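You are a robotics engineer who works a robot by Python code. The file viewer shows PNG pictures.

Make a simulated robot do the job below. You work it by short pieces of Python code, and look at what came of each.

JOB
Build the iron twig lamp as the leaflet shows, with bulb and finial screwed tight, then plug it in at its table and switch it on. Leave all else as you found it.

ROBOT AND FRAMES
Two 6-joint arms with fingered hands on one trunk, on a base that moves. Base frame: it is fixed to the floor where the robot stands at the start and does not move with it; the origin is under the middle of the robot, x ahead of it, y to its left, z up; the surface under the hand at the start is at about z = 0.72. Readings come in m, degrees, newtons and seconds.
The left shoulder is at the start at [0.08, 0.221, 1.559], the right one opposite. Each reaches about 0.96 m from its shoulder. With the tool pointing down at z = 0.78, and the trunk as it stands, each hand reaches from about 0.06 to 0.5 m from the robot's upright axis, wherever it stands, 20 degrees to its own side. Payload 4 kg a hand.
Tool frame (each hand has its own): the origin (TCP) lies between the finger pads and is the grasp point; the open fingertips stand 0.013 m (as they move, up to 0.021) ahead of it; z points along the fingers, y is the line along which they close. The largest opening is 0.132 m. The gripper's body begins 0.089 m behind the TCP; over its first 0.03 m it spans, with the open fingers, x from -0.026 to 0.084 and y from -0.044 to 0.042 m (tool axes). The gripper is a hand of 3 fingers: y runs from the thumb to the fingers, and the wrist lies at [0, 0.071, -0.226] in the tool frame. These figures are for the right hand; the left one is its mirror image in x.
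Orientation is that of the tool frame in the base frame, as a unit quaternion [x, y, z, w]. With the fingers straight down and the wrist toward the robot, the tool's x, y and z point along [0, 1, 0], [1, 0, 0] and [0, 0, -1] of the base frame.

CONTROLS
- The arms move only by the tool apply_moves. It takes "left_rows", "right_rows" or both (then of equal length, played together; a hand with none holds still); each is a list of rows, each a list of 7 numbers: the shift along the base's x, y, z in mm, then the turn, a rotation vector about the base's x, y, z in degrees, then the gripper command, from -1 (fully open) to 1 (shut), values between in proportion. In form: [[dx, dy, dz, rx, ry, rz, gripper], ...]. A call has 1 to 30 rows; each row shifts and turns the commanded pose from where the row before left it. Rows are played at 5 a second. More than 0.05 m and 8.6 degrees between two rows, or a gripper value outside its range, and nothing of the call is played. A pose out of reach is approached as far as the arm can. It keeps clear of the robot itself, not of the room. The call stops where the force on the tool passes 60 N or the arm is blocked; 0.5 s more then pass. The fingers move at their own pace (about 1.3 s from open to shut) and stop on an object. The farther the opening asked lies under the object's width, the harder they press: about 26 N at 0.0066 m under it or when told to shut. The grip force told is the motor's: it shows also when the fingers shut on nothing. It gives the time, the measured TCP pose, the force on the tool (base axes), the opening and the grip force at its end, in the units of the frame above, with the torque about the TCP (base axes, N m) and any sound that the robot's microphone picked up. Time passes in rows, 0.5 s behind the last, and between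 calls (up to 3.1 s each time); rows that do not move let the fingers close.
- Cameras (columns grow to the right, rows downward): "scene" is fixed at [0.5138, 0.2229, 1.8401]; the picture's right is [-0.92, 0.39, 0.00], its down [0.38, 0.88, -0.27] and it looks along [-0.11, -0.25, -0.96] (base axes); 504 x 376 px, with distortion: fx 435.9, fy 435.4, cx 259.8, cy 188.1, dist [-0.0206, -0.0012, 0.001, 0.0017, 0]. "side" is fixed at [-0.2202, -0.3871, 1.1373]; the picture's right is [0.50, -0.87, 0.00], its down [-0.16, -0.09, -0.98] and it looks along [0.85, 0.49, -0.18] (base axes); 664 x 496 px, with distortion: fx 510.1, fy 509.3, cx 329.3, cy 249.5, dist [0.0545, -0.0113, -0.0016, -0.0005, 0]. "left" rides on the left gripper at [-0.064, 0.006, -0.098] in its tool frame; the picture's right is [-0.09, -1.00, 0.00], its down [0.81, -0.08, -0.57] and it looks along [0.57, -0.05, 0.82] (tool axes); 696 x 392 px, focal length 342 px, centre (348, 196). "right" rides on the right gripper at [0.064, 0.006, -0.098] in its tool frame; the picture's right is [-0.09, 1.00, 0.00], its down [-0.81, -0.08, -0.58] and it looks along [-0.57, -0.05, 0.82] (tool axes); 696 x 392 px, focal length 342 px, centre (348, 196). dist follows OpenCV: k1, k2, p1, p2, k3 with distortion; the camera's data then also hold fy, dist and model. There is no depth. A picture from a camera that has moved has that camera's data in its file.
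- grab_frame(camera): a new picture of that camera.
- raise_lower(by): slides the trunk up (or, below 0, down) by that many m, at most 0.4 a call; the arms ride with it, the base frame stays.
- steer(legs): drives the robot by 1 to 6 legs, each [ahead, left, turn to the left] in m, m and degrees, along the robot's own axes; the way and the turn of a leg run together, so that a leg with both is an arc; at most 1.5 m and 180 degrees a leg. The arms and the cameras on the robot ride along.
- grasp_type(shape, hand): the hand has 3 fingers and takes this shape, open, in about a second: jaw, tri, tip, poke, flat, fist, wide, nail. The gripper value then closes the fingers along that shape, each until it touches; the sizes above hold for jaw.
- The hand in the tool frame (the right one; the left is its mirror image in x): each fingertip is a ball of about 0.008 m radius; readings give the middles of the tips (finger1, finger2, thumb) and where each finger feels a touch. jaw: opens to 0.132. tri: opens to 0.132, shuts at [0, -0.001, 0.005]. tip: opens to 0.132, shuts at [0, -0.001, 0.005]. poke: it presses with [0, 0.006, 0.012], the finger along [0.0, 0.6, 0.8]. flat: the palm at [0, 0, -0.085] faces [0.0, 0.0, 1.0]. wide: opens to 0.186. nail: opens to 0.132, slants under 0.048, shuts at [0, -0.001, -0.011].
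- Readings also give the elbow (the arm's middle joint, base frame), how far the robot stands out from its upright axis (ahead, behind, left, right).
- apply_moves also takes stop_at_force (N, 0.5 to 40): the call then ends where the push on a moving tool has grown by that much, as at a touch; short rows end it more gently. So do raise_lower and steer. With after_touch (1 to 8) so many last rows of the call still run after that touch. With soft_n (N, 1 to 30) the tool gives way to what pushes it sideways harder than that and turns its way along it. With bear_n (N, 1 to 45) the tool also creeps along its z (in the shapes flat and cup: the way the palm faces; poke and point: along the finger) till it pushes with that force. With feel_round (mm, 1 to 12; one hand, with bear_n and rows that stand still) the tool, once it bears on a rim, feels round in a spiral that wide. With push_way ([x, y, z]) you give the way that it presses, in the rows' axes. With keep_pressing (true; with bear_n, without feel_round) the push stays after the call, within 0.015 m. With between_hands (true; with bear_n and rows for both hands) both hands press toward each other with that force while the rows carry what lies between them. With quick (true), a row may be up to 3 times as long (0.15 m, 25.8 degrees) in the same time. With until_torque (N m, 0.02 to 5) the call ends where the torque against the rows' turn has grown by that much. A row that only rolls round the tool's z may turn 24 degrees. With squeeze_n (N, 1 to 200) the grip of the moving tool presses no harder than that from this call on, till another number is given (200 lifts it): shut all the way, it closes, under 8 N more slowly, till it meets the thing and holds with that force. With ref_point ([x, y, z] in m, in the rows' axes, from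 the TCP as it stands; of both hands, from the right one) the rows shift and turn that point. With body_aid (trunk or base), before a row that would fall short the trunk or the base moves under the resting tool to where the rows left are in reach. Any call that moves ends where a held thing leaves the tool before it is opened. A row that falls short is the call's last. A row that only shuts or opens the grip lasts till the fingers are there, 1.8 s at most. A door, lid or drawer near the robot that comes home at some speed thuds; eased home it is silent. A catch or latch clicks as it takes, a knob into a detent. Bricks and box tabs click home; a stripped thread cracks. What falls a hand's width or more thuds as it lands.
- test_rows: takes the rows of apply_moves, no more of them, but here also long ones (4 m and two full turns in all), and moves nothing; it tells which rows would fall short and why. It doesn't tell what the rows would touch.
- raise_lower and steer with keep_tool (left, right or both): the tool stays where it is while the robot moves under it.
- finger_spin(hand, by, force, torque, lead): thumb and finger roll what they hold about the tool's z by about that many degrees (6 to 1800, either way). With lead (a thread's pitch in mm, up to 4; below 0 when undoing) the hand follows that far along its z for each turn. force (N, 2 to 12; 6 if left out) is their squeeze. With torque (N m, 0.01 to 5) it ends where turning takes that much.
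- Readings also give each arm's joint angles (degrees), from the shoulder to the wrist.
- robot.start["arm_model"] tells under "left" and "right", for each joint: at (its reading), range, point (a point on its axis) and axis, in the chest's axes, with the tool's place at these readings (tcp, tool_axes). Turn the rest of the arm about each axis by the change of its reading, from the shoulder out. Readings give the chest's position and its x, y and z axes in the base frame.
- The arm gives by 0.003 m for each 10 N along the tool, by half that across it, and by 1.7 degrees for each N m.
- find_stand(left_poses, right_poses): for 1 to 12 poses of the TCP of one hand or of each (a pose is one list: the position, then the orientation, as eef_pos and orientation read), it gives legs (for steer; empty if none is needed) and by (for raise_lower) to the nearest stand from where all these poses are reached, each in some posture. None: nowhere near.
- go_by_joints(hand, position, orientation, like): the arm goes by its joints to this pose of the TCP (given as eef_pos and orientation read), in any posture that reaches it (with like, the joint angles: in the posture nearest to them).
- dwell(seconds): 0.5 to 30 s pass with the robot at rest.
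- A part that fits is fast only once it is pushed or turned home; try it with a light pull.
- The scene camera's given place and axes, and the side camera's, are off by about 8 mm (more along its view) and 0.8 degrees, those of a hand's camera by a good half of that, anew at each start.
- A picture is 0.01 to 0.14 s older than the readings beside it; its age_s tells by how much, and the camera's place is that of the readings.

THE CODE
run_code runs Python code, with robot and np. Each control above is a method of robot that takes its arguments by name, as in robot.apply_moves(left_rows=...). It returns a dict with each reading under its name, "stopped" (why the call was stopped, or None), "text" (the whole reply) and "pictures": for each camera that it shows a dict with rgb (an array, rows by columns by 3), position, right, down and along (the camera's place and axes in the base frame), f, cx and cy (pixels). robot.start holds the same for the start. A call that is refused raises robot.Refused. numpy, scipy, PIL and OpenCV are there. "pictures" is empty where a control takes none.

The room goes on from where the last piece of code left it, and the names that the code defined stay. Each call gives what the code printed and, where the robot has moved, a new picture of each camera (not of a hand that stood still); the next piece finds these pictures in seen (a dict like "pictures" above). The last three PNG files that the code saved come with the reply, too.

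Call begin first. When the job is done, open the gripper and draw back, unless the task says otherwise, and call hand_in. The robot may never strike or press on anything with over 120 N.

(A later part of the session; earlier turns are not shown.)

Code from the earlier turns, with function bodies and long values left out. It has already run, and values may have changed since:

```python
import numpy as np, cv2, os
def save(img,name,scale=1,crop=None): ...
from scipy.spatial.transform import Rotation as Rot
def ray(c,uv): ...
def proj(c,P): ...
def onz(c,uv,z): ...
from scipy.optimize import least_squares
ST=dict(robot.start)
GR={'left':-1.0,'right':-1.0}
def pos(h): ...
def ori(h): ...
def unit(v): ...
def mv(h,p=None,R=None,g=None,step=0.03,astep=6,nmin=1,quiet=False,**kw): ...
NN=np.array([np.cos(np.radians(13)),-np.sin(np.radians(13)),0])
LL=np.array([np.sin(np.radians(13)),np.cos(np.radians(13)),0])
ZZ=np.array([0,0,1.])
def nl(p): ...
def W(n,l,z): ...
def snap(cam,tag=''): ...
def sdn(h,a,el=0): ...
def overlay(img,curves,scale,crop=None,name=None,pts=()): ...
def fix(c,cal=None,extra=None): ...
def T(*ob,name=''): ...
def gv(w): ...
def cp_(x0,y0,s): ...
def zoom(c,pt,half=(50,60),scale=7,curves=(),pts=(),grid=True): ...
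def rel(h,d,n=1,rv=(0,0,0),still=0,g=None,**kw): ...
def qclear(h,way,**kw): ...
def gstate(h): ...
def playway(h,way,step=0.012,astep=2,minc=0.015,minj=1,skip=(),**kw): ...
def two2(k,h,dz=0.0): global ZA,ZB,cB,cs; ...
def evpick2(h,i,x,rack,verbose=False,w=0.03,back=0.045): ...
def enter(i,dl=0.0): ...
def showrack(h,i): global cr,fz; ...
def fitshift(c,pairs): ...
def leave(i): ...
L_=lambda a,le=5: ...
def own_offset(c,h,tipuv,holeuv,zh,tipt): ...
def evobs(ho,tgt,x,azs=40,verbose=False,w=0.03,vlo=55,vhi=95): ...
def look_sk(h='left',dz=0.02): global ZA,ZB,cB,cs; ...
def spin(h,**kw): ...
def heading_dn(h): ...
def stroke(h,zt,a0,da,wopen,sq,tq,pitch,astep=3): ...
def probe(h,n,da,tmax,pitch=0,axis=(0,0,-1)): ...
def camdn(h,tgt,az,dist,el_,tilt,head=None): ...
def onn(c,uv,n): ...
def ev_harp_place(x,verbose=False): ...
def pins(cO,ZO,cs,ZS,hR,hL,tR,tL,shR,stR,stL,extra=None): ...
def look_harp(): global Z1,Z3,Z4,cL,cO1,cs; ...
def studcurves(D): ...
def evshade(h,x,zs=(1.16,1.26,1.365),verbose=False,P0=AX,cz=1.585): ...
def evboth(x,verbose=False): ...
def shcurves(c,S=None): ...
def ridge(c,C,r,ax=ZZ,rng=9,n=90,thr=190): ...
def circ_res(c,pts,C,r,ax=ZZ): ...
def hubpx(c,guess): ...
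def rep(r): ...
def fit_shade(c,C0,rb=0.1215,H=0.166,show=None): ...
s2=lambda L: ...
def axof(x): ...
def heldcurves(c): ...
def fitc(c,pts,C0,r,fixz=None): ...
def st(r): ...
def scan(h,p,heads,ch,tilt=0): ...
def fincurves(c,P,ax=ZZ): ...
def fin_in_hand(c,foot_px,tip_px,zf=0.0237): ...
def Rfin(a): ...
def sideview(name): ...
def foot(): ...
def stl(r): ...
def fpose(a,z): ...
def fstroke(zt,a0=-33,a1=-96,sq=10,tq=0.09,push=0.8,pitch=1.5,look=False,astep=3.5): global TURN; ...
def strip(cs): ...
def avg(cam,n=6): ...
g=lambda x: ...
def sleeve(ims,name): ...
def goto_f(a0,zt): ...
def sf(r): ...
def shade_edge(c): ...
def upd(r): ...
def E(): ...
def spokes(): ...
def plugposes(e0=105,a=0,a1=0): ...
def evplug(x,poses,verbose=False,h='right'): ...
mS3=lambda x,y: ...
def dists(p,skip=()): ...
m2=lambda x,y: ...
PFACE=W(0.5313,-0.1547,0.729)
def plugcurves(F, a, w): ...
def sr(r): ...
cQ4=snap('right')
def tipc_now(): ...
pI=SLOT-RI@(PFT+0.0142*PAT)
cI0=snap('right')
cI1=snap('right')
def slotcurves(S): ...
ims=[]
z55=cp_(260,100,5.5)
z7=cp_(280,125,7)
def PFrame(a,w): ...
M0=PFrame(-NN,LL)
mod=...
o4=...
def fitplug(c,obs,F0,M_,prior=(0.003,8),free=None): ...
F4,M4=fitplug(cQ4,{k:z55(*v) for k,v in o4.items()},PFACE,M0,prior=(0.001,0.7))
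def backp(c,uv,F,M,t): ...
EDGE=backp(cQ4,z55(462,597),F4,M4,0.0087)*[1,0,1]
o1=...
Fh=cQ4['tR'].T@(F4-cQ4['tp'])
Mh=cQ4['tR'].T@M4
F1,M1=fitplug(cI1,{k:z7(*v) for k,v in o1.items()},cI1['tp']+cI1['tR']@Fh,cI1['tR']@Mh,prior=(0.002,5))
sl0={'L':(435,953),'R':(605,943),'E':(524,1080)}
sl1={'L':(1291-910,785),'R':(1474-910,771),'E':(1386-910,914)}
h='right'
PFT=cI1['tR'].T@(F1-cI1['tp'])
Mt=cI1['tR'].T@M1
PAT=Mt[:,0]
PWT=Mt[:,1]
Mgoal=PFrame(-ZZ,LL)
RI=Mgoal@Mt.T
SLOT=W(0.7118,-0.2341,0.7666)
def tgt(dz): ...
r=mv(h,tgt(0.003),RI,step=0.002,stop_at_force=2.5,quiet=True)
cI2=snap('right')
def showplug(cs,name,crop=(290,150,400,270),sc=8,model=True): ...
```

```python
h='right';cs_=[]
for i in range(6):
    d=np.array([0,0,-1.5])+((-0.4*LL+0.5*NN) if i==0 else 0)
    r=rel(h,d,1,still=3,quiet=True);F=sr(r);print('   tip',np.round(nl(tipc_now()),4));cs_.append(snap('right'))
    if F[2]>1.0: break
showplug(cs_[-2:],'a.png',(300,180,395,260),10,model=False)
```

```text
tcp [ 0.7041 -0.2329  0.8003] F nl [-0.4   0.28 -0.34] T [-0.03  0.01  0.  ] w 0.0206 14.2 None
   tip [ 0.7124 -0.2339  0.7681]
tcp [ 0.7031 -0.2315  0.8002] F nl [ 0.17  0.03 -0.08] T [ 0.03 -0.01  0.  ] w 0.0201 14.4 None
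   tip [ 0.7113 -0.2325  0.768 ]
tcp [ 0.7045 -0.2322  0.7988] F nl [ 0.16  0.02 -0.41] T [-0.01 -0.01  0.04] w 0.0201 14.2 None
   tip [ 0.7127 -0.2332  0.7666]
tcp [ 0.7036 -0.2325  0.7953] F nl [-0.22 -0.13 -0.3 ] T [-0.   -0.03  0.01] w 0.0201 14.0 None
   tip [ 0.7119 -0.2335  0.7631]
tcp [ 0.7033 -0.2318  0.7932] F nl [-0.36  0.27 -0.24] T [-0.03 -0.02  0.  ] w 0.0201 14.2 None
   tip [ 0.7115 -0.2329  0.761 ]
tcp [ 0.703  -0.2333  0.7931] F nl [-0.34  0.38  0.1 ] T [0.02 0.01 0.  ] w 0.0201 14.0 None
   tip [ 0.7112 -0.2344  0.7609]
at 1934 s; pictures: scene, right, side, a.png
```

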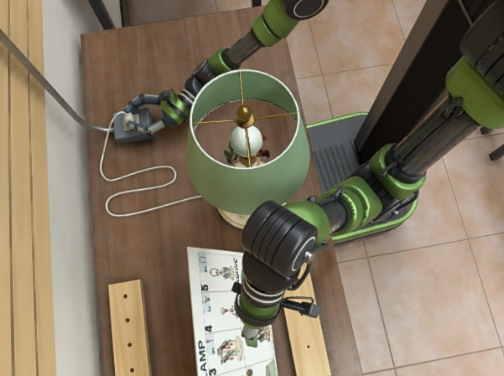

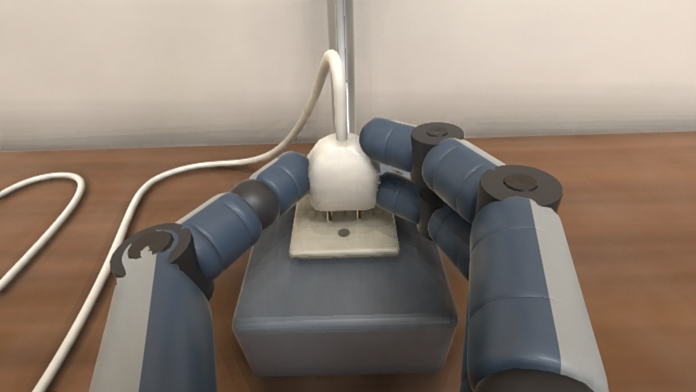

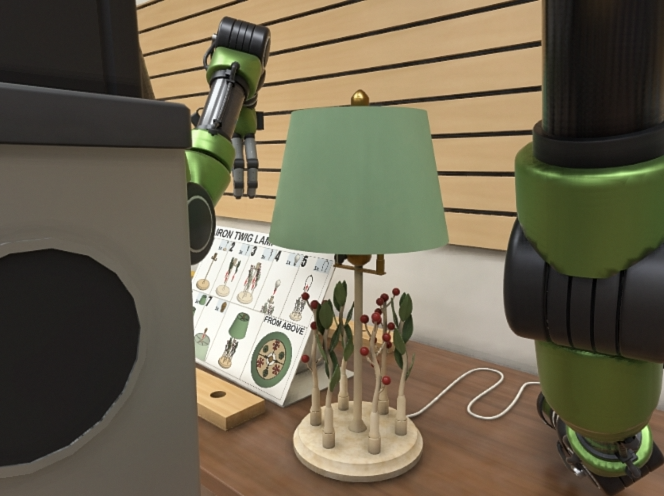

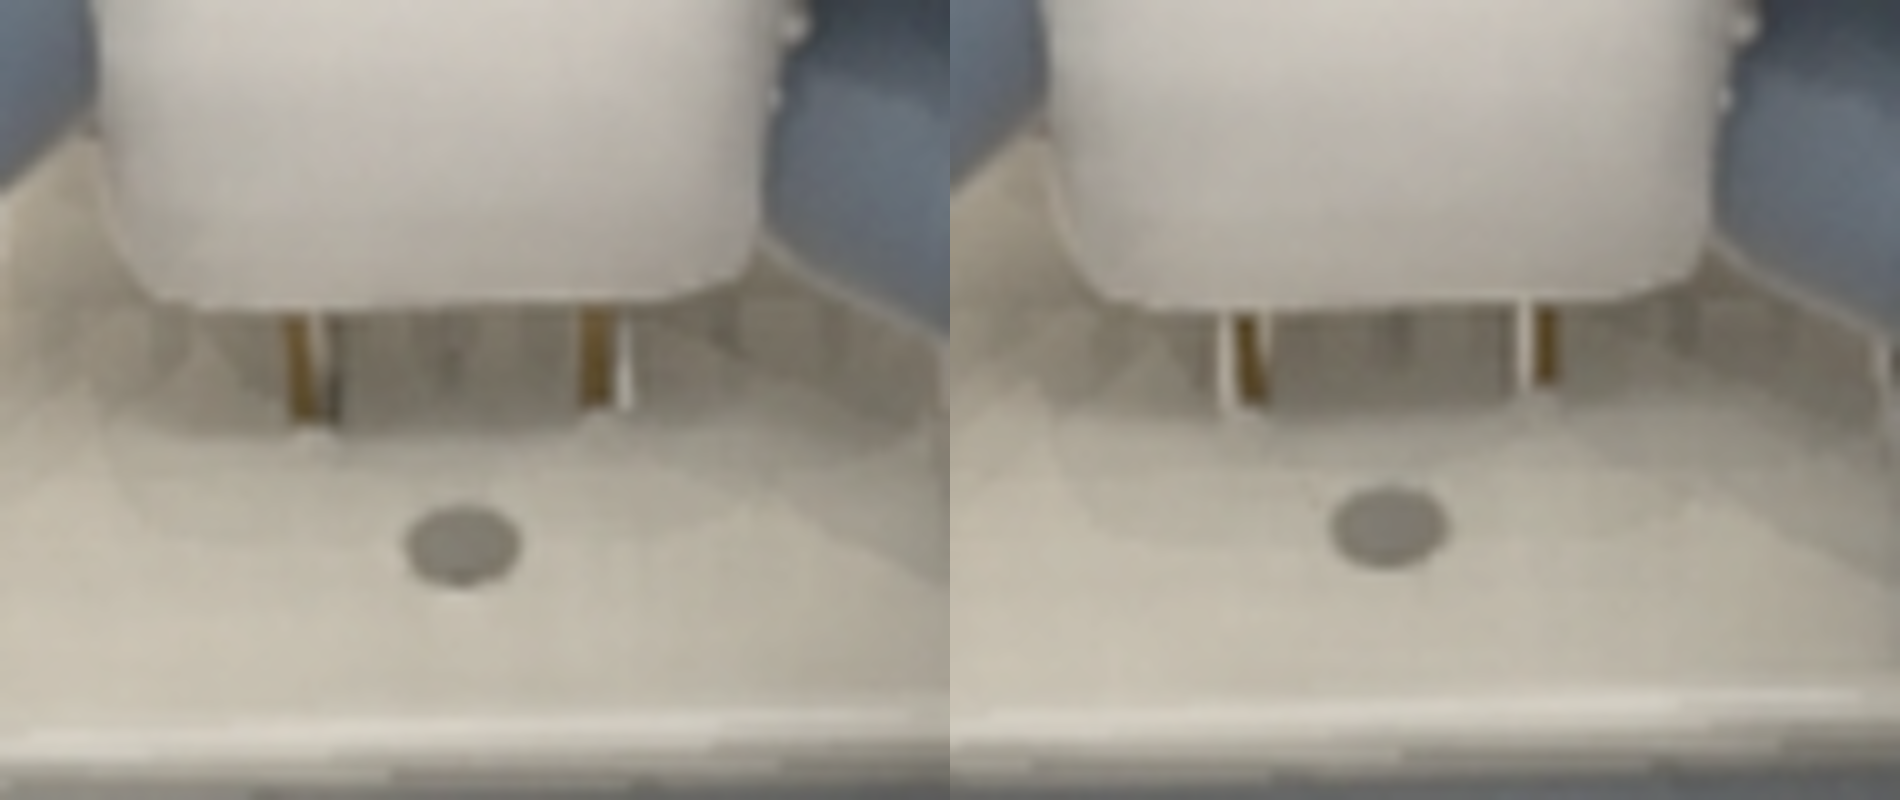

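```python
h='right';cs_=[]
for i in range(12):
    Fb=np.array(r['right_mean force']);d=np.clip(Fb*0.2,-0.6,0.6)*(np.abs(Fb)>1.0)*[1,1,0]
    r=rel(h,d+[0,0,-1.5],1,still=3,quiet=True);F=sr(r);cs_.append(snap('right'))
    f2=pos(h)+ori(h)@np.array(r['right_fingertips'][1])
    print('   tip',np.round(nl(tipc_now()),4),'low finger',np.round(nl(f2),4),r.get('right_touch'))
    if F[2]>14 or f2[2]<0.7735: break
showplug(cs_[-2:],'a.png',(290,125,410,265),8,model=False)
```

```text
tcp [ 0.7047 -0.2322  0.7923] F nl [-0.31 -0.04 -0.35] T [0.02 0.01 0.01] w 0.0201 13.9 None
   tip [ 0.7129 -0.2332  0.7601] low finger [ 0.709  -0.2522  0.7812] [[0.0078, 0.0125, 0.0053], [-0.0111, 0.0137, 0.0051], [0.0, -0.0115, 0.0034]]
tcp [ 0.7047 -0.2317  0.7886] F nl [-0.24 -0.06 -0.29] T [-0.03 -0.01  0.  ] w 0.0201 14.0 None
   tip [ 0.7129 -0.2327  0.7564] low finger [ 0.7089 -0.2516  0.7775] [[0.0082, 0.0129, 0.004], [-0.011, 0.0145, 0.0055], [0.0001, -0.0116, 0.0048]]
tcp [ 0.7035 -0.2331  0.7881] F nl [ 0.01 -0.02  0.1 ] T [ 0.   -0.02 -0.01] w 0.0201 14.0 None
   tip [ 0.7117 -0.2341  0.7559] low finger [ 0.7077 -0.2531  0.777 ] [[0.0091, 0.0128, 0.0048], [-0.0114, 0.0146, 0.0044], [0.0008, -0.0122, 0.0041]]
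tcp [ 0.7025 -0.2327  0.7869] F nl [ 0.13 -0.27 -0.45] T [-0.02 -0.01  0.  ] w 0.0201 13.7 None
   tip [ 0.7107 -0.2338  0.7547] low finger [ 0.7067 -0.2527  0.7758] [[0.0076, 0.0115, 0.0052], [-0.0111, 0.014, 0.005], [0.0006, -0.0117, 0.0036]]
tcp [ 0.7034 -0.233   0.7866] F nl [-0.06 -0.01  0.11] T [-0.01 -0.01  0.01] w 0.0201 13.9 None
   tip [ 0.7117 -0.234   0.7544] low finger [ 0.7077 -0.253   0.7755] [[0.0078, 0.0116, 0.0046], [-0.0115, 0.014, 0.0057], [0.0005, -0.0123, 0.0034]]
tcp [ 0.7037 -0.2324  0.785 ] F nl [-0.02  0.52  0.63] T [-0.01  0.01  0.01] w 0.0201 14.1 None
   tip [ 0.7119 -0.2334  0.7528] low finger [ 0.708  -0.2523  0.7739] [[0.0082, 0.012, 0.0047], [-0.0118, 0.0151, 0.0051], [-0.0002, -0.0118, 0.004]]
tcp [ 0.7041 -0.2314  0.7834] F nl [-0.02 -0.85  3.24] T [-0.1  -0.02 -0.01] w 0.0206 20.1 None
   tip [ 0.7124 -0.2326  0.7512] low finger [ 0.7077 -0.2526  0.7721] [[0.0074, 0.0117, 0.0053], [-0.0132, 0.0161, 0.0056], [0.0, -0.012, 0.0038]]
at 1940 s; pictures: scene, right, side, a.png
```

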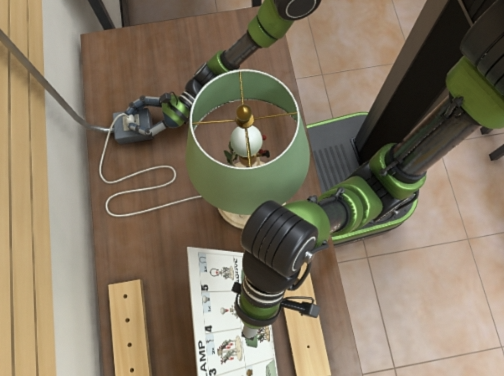

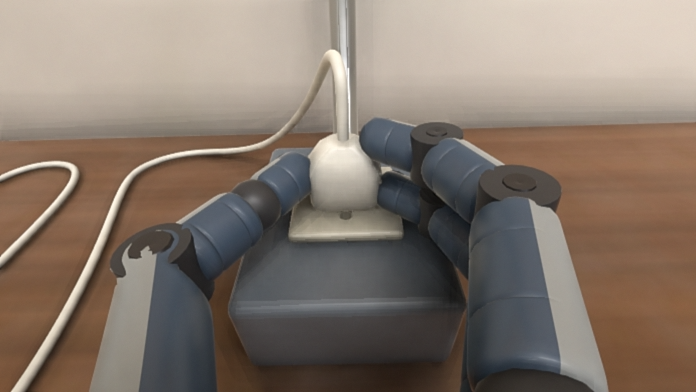

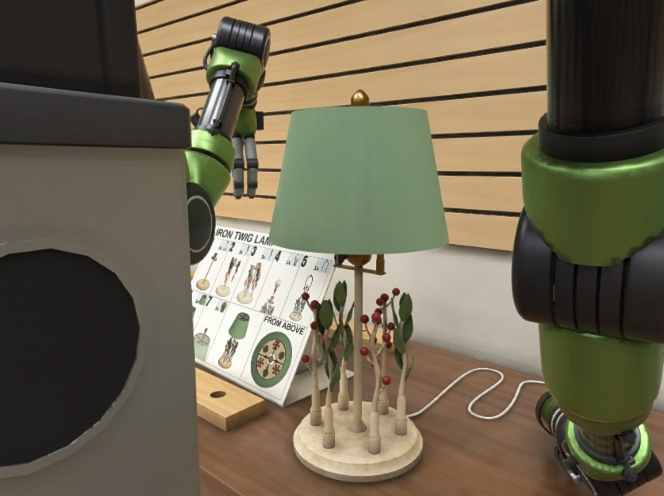

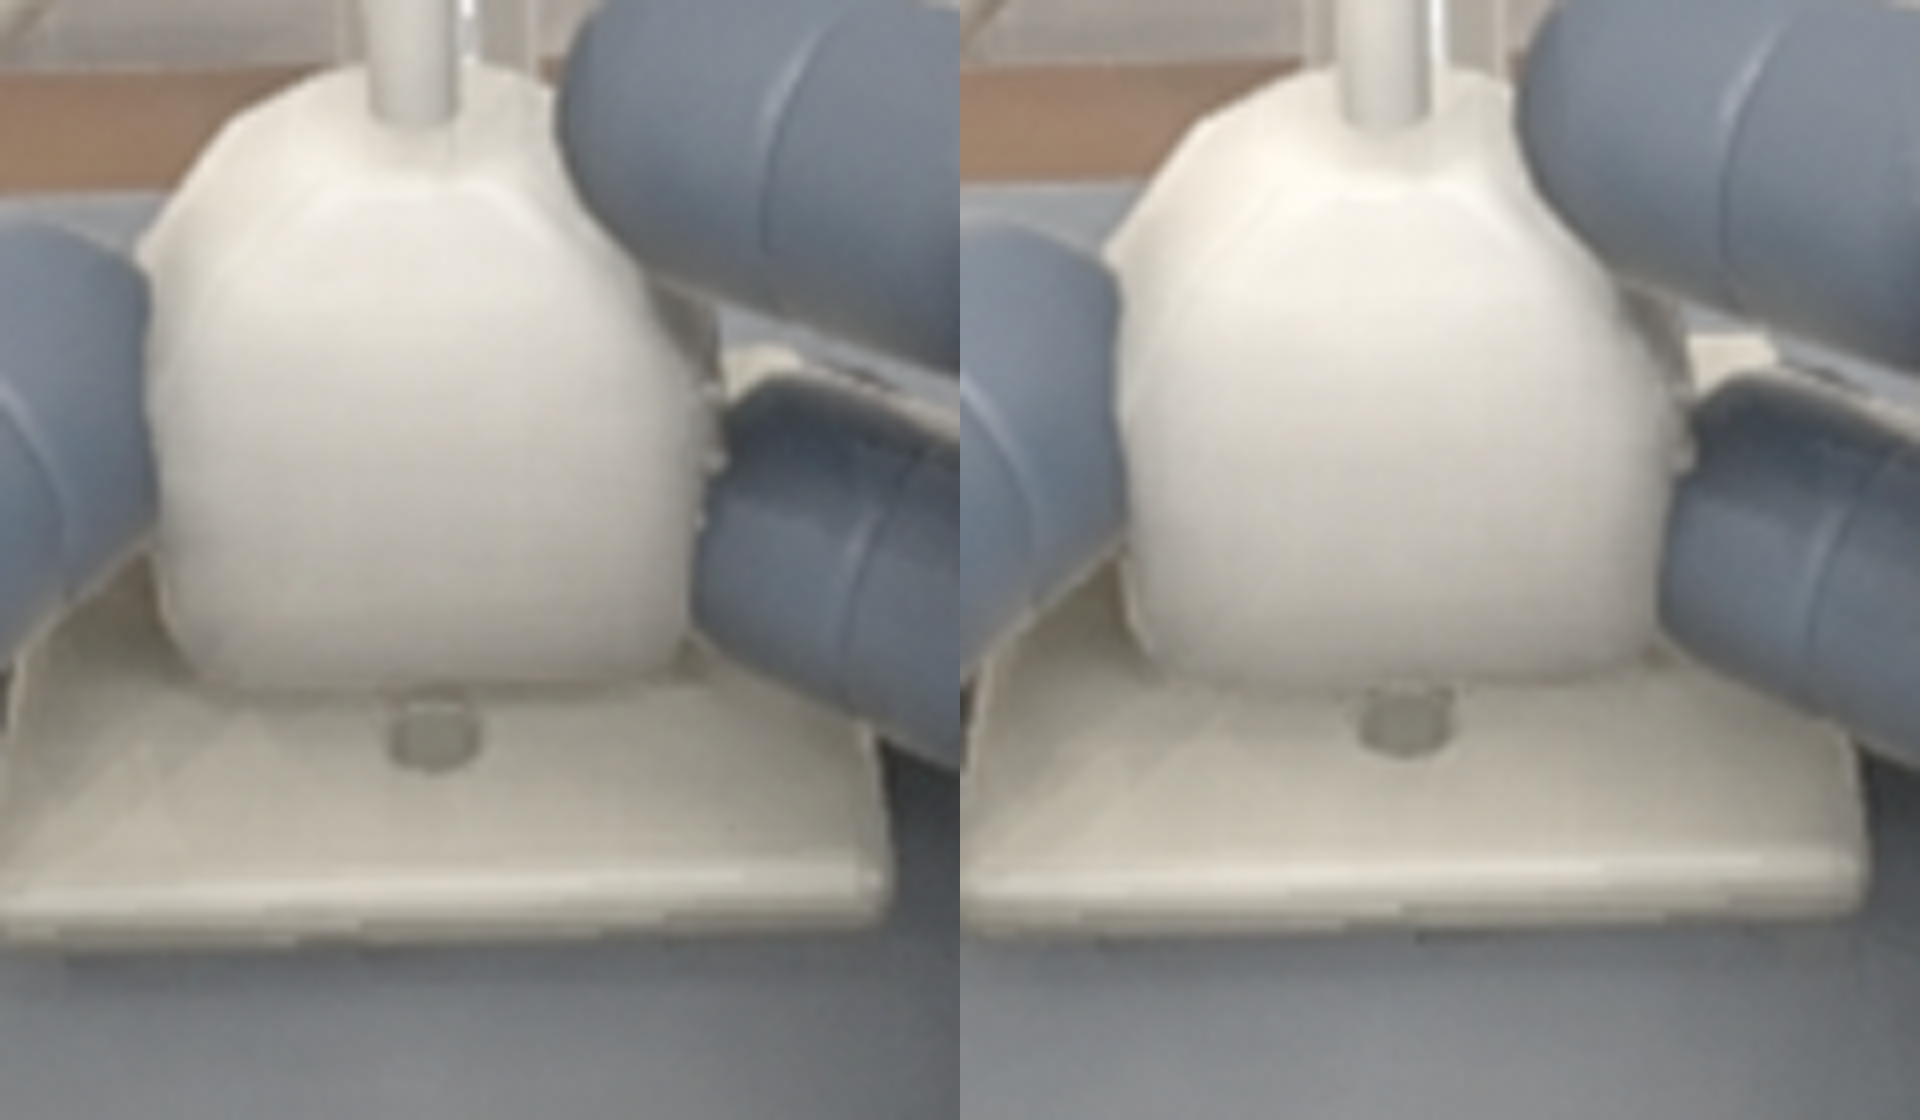

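```python
h='right';cs_=[]
for i in range(6):
    r=rel(h,(0,0,-1.0),1,still=3,quiet=True);F=sr(r);cs_.append(snap('right'))
    print('   ',r['right_fingertips'],r.get('right_touch'))
    if F[2]>12 or r.get('heard'): break
showplug([cs_[0],cs_[-1]],'a.png',(290,125,410,265),8,model=False)
```

```text
tcp [ 0.7043 -0.2314  0.783 ] F nl [-0.15 -0.69  5.66] T [-0.11 -0.02 -0.04] w 0.0208 19.9 None
    [[0.012, 0.0161, 0.0049], [-0.0124, 0.0204, 0.0045], [-0.0009, -0.0185, 0.0035]] [[0.0078, 0.0124, 0.0048], [-0.013, 0.0158, 0.0056], [0.0002, -0.0121, 0.0037]]
tcp [ 0.7044 -0.2314  0.783 ] F nl [-0.99 -0.35  6.31] T [-0.15  0.01 -0.01] w 0.0208 20.4 None
    [[0.012, 0.0161, 0.0049], [-0.0124, 0.0204, 0.0045], [-0.0009, -0.0185, 0.0035]] [[0.0083, 0.012, 0.0053], [-0.0134, 0.0157, 0.005], [-0.0003, -0.0113, 0.0044]]
tcp [ 0.7049 -0.2317  0.7822] F nl [-2.32 -0.7   8.89] T [-0.2  -0.01 -0.05] w 0.0209 20.0 None
    [[0.012, 0.0161, 0.0049], [-0.0124, 0.0204, 0.0045], [-0.0009, -0.0185, 0.0035]] [[0.0077, 0.0117, 0.0039], [-0.0144, 0.0174, 0.005], [0.0005, -0.0117, 0.0046]]
tcp [ 0.7051 -0.2315  0.782 ] F nl [-3.54 -0.95 11.76] T [-0.27 -0.01 -0.06] w 0.0212 20.0 None
    [[0.012, 0.0161, 0.0049], [-0.0129, 0.0202, 0.0042], [-0.0009, -0.0185, 0.0035]] [[0.0079, 0.0123, 0.0052], [-0.0141, 0.0179, 0.0062], [-0.0001, -0.0124, 0.0042]]
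tcp [ 0.705  -0.2313  0.7819] F nl [-2.57 -1.84 14.36] T [-0.36 -0.04 -0.07] w 0.0213 20.1 None
    [[0.012, 0.0161, 0.0049], [-0.0129, 0.0202, 0.0042], [-0.0009, -0.0185, 0.0035]] [[0.0079, 0.0116, 0.0048], [-0.0138, 0.0167, 0.0073], [0.0004, -0.0123, 0.0043]]
at 1945 s; pictures: scene, side, a.png
```

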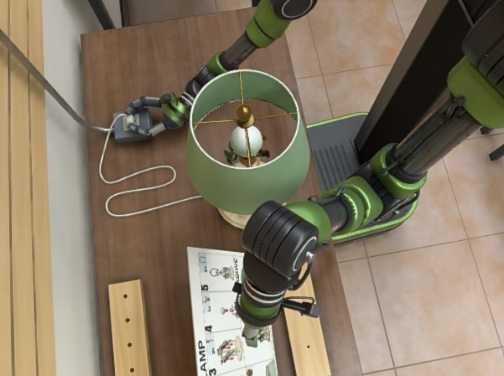

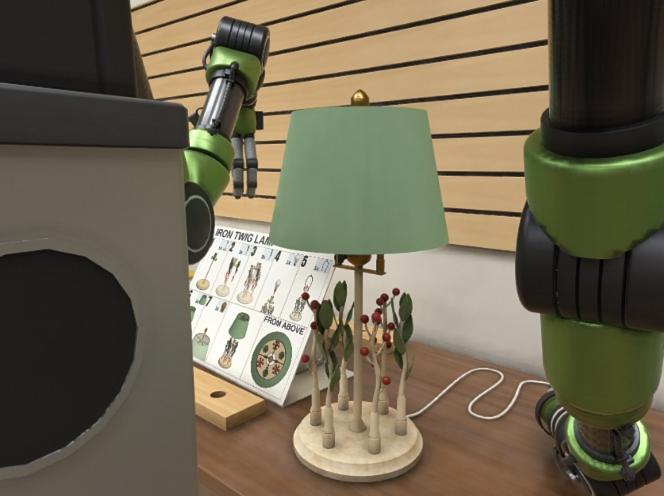

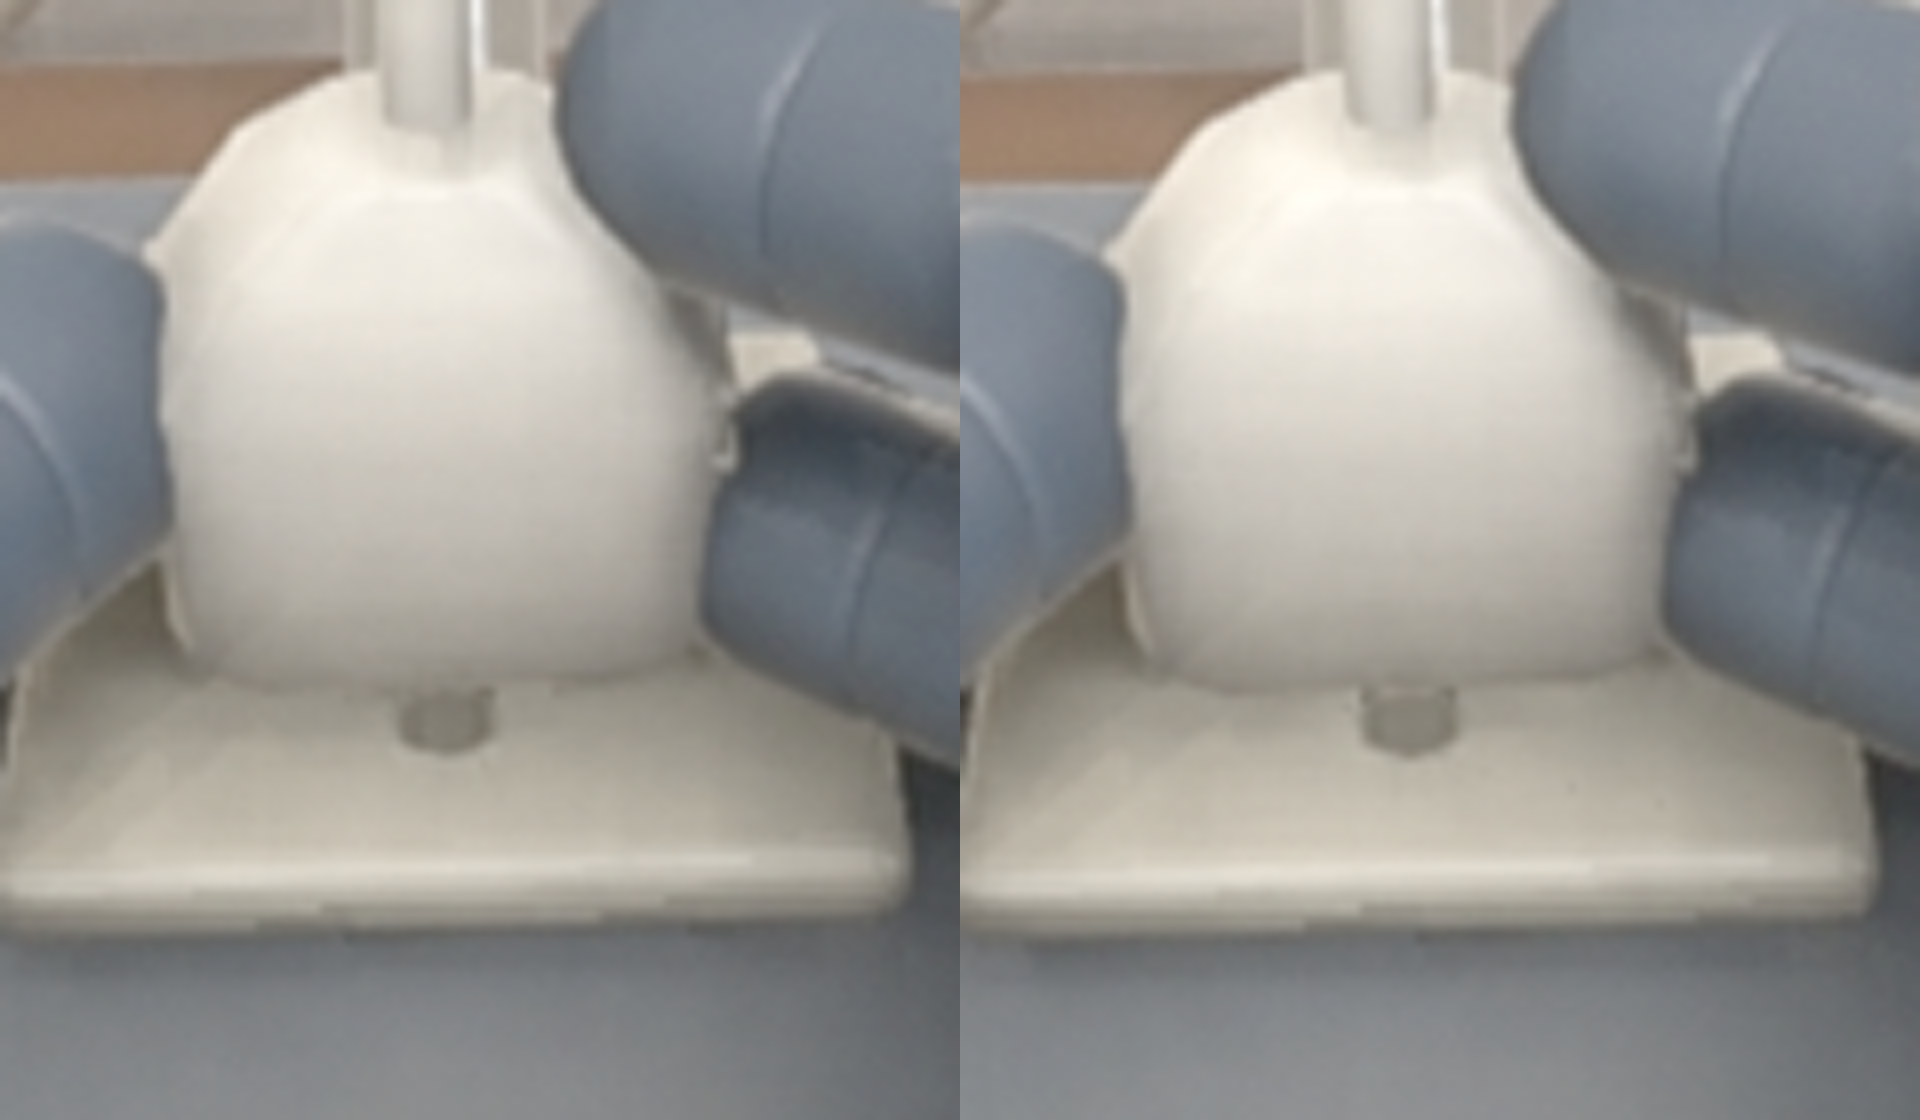

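```python
import inspect
cr=snap('right');cs_=snap('side');cc=snap('scene');cl=snap('left')
print(ST['text'])
save(np.hstack([g(cr['rgb']).astype(np.uint8)]),'r.png')
save(cs_['rgb'],'s.png')
save(cc['rgb'],'c.png')
print(PFT,PAT,PWT)
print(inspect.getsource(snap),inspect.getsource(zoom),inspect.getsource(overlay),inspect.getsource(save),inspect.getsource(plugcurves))
```

```text
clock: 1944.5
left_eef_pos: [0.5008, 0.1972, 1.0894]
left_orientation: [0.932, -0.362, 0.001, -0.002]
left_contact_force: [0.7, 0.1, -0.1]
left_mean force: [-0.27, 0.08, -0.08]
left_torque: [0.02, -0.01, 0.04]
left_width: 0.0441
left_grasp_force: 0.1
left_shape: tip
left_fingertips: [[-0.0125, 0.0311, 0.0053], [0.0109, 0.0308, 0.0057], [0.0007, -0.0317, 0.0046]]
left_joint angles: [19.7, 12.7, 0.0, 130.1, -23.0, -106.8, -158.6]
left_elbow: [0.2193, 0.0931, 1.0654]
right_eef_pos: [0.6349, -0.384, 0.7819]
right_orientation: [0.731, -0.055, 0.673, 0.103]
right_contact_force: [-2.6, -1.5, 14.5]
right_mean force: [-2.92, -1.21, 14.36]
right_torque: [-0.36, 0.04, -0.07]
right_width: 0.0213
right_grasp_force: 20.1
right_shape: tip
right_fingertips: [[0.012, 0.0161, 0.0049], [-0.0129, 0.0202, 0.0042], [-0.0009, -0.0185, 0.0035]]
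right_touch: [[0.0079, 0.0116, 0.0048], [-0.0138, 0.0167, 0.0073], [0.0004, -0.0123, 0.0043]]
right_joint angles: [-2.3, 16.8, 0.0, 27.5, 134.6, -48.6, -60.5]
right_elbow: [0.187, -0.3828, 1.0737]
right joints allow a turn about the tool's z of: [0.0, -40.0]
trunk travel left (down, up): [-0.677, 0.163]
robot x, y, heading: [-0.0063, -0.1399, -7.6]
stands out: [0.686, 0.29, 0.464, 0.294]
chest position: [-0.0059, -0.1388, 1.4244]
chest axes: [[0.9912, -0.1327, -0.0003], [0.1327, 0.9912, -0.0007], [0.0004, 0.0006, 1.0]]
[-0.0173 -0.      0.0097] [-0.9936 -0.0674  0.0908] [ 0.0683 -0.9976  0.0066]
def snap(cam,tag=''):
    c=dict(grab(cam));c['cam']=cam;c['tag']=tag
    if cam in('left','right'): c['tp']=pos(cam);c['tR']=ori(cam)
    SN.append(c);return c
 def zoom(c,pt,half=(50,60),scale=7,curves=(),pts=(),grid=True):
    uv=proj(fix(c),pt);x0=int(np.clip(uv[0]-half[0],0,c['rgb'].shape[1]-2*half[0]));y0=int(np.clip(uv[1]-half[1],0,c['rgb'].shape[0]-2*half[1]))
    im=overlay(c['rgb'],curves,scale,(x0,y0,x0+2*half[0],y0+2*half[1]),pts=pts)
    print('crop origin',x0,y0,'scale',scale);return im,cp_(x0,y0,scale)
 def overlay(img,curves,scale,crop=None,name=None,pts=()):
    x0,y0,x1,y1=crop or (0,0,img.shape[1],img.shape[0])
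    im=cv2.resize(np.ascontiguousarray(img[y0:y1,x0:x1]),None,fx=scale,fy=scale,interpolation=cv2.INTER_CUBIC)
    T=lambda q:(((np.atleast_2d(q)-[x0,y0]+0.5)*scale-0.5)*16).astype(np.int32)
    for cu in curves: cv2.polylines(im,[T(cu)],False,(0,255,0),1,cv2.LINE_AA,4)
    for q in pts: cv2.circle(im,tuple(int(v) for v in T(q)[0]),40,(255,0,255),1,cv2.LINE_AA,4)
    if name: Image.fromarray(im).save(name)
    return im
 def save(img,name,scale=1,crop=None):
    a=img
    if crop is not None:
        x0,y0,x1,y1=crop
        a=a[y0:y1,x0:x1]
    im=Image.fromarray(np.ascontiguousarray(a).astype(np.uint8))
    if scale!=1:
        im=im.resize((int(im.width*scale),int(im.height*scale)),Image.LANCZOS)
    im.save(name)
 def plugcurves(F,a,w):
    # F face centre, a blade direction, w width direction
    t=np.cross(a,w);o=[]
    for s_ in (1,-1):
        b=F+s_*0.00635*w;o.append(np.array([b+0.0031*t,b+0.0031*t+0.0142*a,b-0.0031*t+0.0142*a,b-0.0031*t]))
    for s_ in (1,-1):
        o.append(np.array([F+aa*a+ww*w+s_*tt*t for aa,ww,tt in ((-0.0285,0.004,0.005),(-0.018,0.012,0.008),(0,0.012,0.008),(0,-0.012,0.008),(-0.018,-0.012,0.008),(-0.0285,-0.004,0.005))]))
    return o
at 1945 s; pictures: r.png, s.png, c.png
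```

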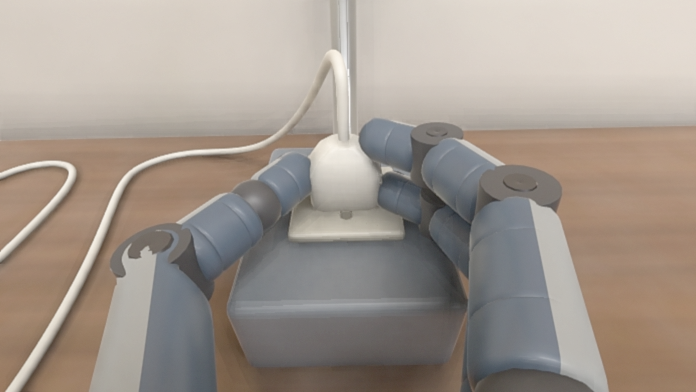

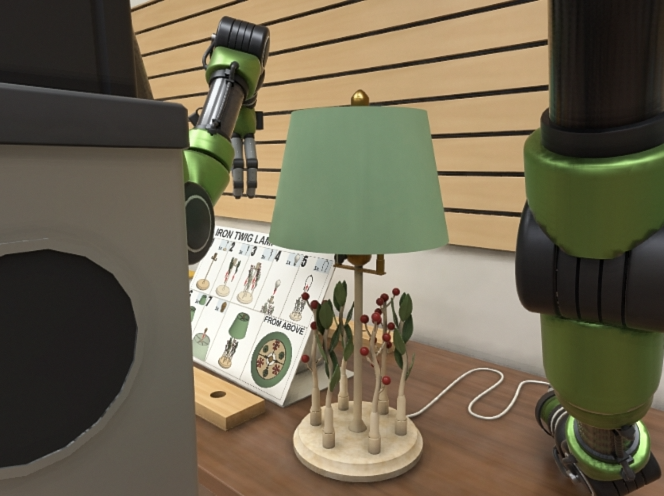

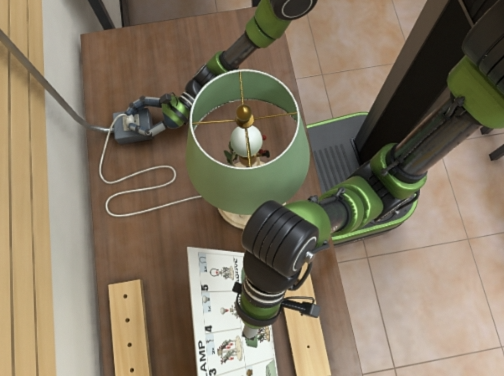

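```python
for i in range(5):
    r=rel('right',(0,0,1.0),still=2,quiet=True);F=sr(r)
    if F[2]<2.5: break
c=snap('right');showplug([c],'p.png',crop=(270,110,430,260),sc=6,model=False)
```

```text
tcp [ 0.7052 -0.2317  0.782 ] F nl [-3.   -0.76 12.78] T [-0.25 -0.04 -0.07] w 0.0214 20.0 None
tcp [ 0.7052 -0.2317  0.7821] F nl [-1.68 -0.78 10.37] T [-0.22 -0.01 -0.08] w 0.0214 20.2 None
tcp [ 0.7052 -0.232   0.7823] F nl [-1.71  0.55  7.02] T [-0.1  -0.03 -0.01] w 0.0214 20.1 None
tcp [ 0.7047 -0.2319  0.7824] F nl [-0.26  0.2   6.18] T [-0.13 -0.02  0.01] w 0.0214 19.8 None
tcp [ 0.7047 -0.2319  0.7826] F nl [-0.21 -0.13  4.51] T [-0.05 -0.    0.03] w 0.0214 20.3 None
at 1948 s; pictures: scene, side, p.png
```

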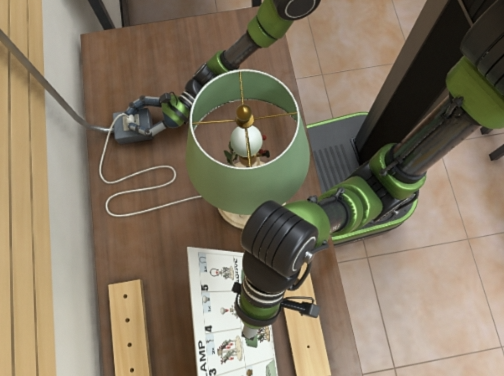

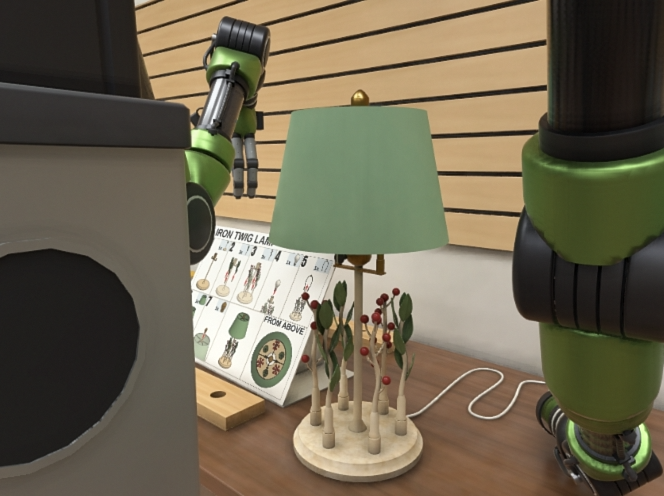

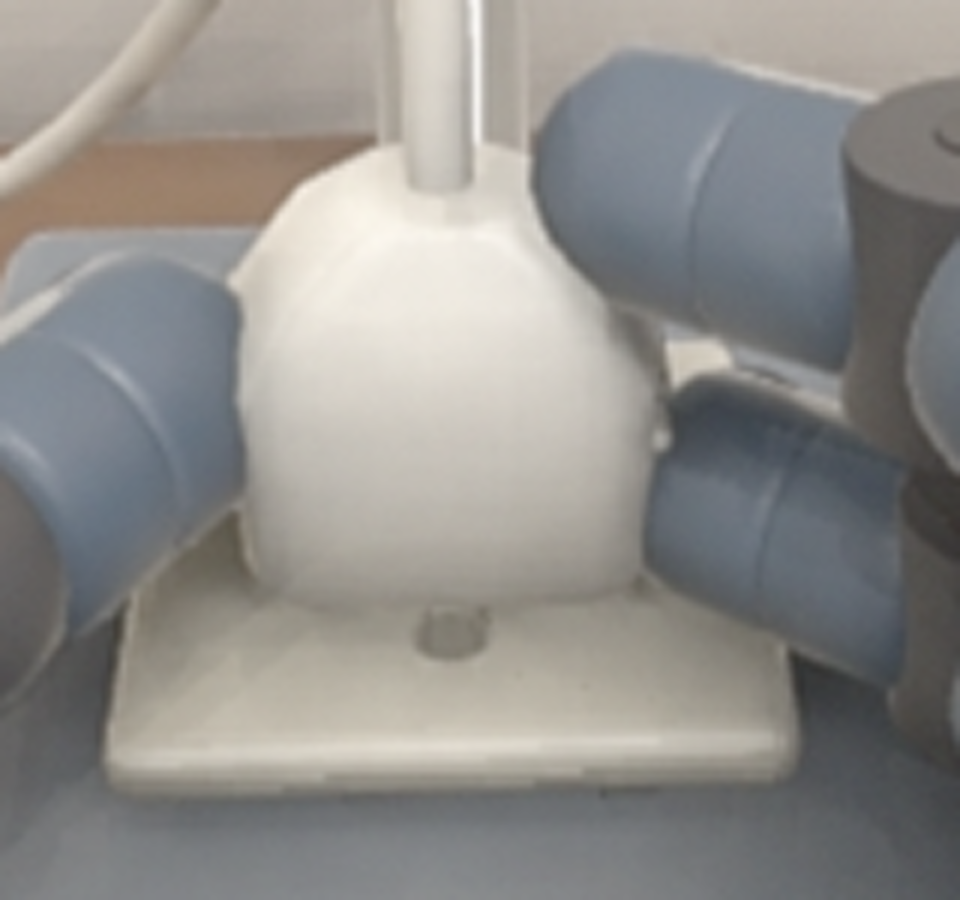

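```python
for i in range(3):
    r=rel('right',(0,0,0.8),still=2,quiet=True);F=sr(r)
    if F[2]<1.8: break
c0=snap('right')
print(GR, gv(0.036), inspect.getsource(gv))
r=rel('right',(0,0,0),still=4,g=gv(0.038),quiet=True);sr(r)
c1=snap('right');showplug([c0,c1],'p.png',crop=(270,110,430,260),sc=6,model=False)
print(r['text'])
```

```text
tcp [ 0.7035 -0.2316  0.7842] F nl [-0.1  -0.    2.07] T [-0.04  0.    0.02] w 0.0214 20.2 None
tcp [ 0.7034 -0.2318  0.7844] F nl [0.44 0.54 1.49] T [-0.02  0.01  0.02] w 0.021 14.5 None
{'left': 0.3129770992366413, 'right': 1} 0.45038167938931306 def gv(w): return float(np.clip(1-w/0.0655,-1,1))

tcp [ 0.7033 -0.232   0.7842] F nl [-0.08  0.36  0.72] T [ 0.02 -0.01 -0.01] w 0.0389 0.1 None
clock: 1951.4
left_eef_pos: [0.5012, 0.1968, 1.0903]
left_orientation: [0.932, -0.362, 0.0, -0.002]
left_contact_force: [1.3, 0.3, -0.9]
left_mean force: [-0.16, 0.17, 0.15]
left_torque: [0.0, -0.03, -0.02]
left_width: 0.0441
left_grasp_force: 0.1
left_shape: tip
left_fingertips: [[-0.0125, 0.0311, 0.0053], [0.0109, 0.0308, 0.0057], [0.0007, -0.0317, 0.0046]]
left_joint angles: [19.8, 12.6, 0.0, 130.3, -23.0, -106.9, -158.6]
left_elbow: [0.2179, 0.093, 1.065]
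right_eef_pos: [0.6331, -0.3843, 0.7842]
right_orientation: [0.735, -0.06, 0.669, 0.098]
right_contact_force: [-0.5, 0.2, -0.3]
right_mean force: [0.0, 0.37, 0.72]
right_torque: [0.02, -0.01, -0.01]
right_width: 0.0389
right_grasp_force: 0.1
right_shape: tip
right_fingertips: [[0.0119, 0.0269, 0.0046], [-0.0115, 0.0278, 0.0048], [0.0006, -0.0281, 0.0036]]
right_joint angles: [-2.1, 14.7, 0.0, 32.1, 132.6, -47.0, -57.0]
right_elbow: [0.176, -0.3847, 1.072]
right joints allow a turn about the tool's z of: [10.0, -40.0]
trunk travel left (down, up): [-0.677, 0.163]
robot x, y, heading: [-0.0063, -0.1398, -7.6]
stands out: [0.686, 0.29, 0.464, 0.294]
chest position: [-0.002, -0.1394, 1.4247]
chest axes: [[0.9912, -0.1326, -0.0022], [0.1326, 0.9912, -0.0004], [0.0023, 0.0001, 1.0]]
at 1951 s; pictures: scene, right, side, p.png
```

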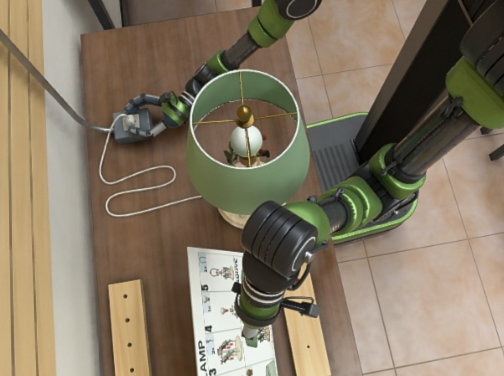

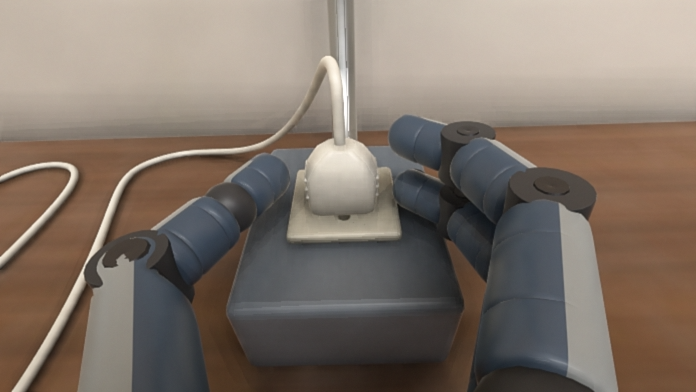

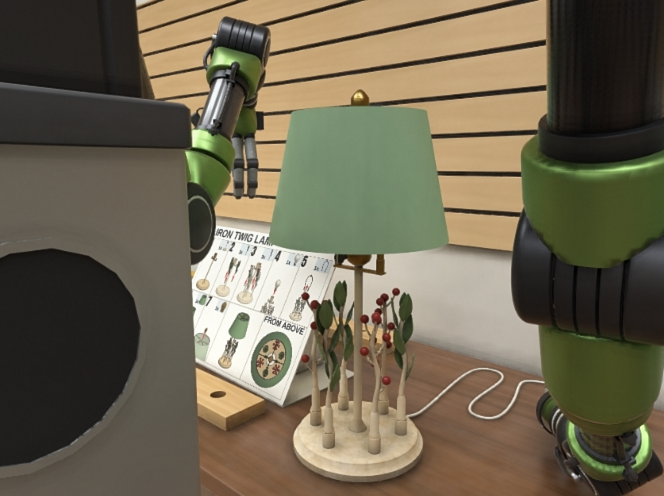

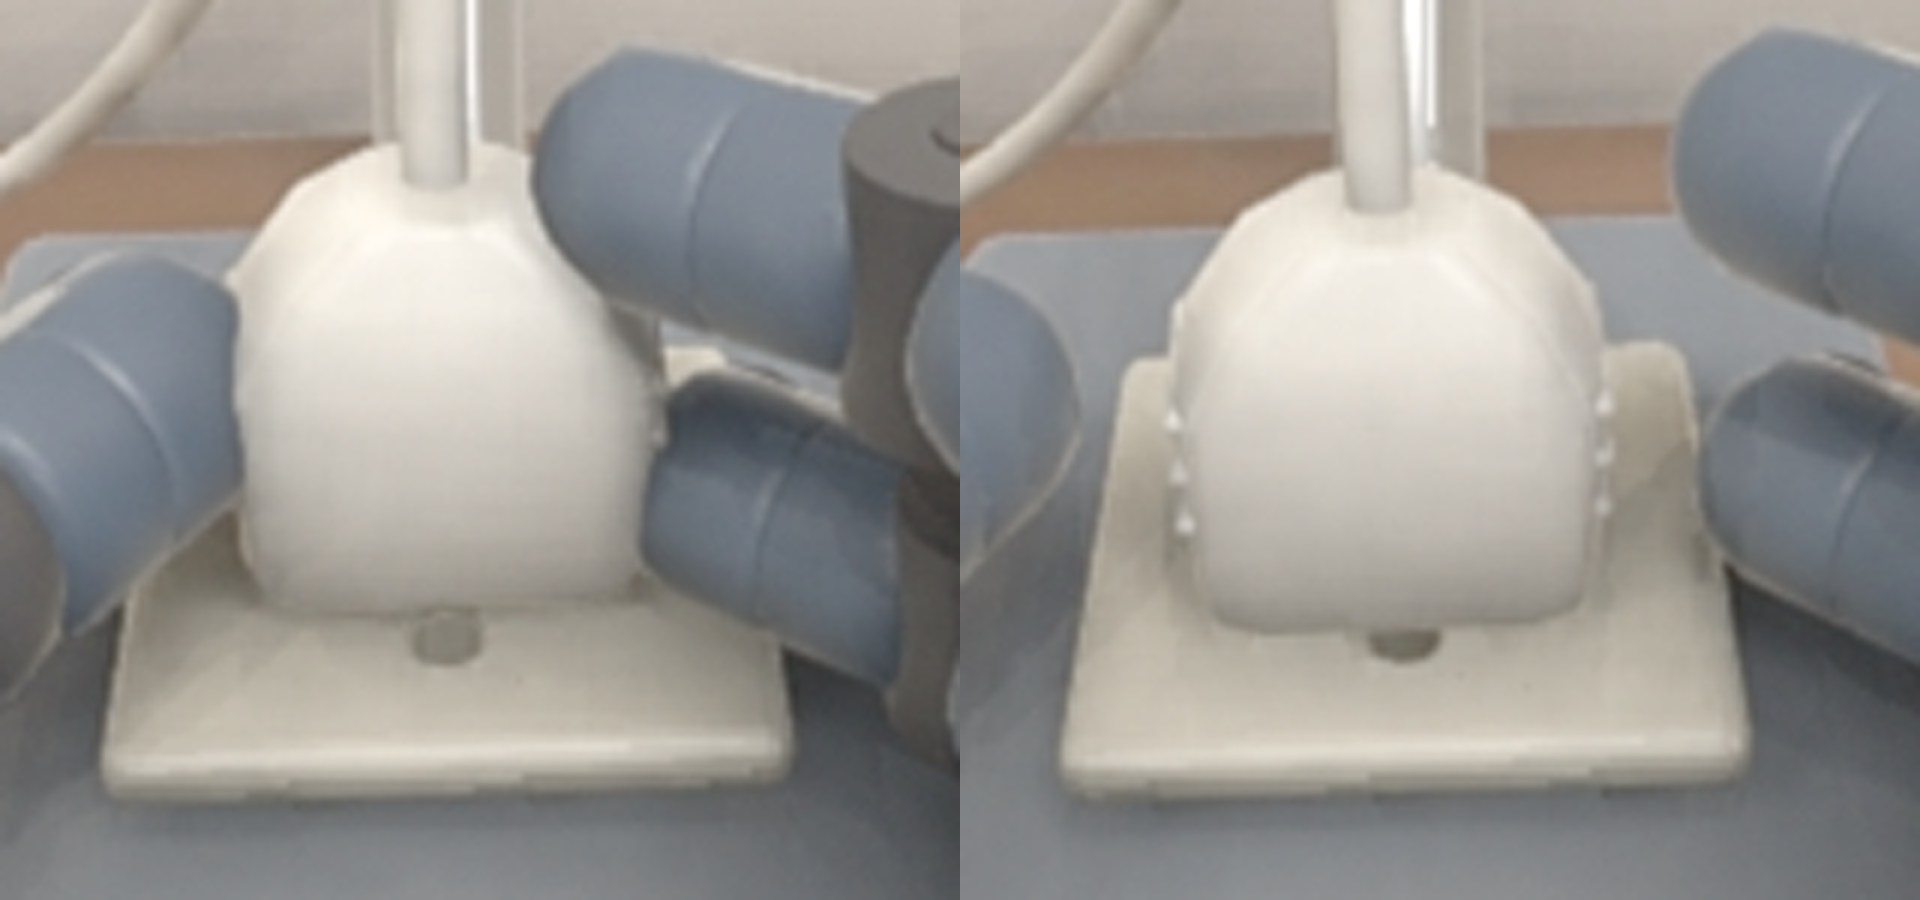

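```python
def tipsw(h): return np.array([nl(pos(h)+ori(h)@np.array(t)) for t in ST[h+'_fingertips']])
print(np.round(tipsw('right'),4))
r=rel('right',np.array(W(0.0015,0.0,0.0025))*1000,still=2,quiet=True);sr(r)
print(np.round(tipsw('right'),4))
c0=snap('right')
r=rel('right',(0,0,0),still=10,g=1,squeeze_n=10,quiet=True);sr(r)
print(np.round(tipsw('right'),4),ST.get('right_touch'))
c1=snap('right');showplug([c0,c1],'p.png',crop=(270,110,430,260),sc=6,model=False)
```

```text
[[ 0.7091 -0.2581  0.7973]
 [ 0.7073 -0.2605  0.7741]
 [ 0.7068 -0.204   0.7827]]
tcp [ 0.7056 -0.2318  0.7866] F nl [0.04 0.16 0.17] T [ 0.03 -0.    0.01] w 0.0389 0.0 None
[[ 0.7114 -0.2579  0.7997]
 [ 0.7096 -0.2603  0.7765]
 [ 0.7091 -0.2037  0.7851]]
tcp [ 0.7056 -0.2319  0.7869] F nl [-0.16  0.09  0.19] T [-0.02 -0.04  0.  ] w 0.0187 9.6 None
[[ 0.7119 -0.2422  0.7994]
 [ 0.7099 -0.2527  0.7759]
 [ 0.7093 -0.2121  0.7848]] [[0.0071, 0.0063, 0.0051], [-0.0118, 0.0142, 0.0053], [-0.0002, -0.0129, 0.004]]
at 1955 s; pictures: scene, right, side, p.png
```

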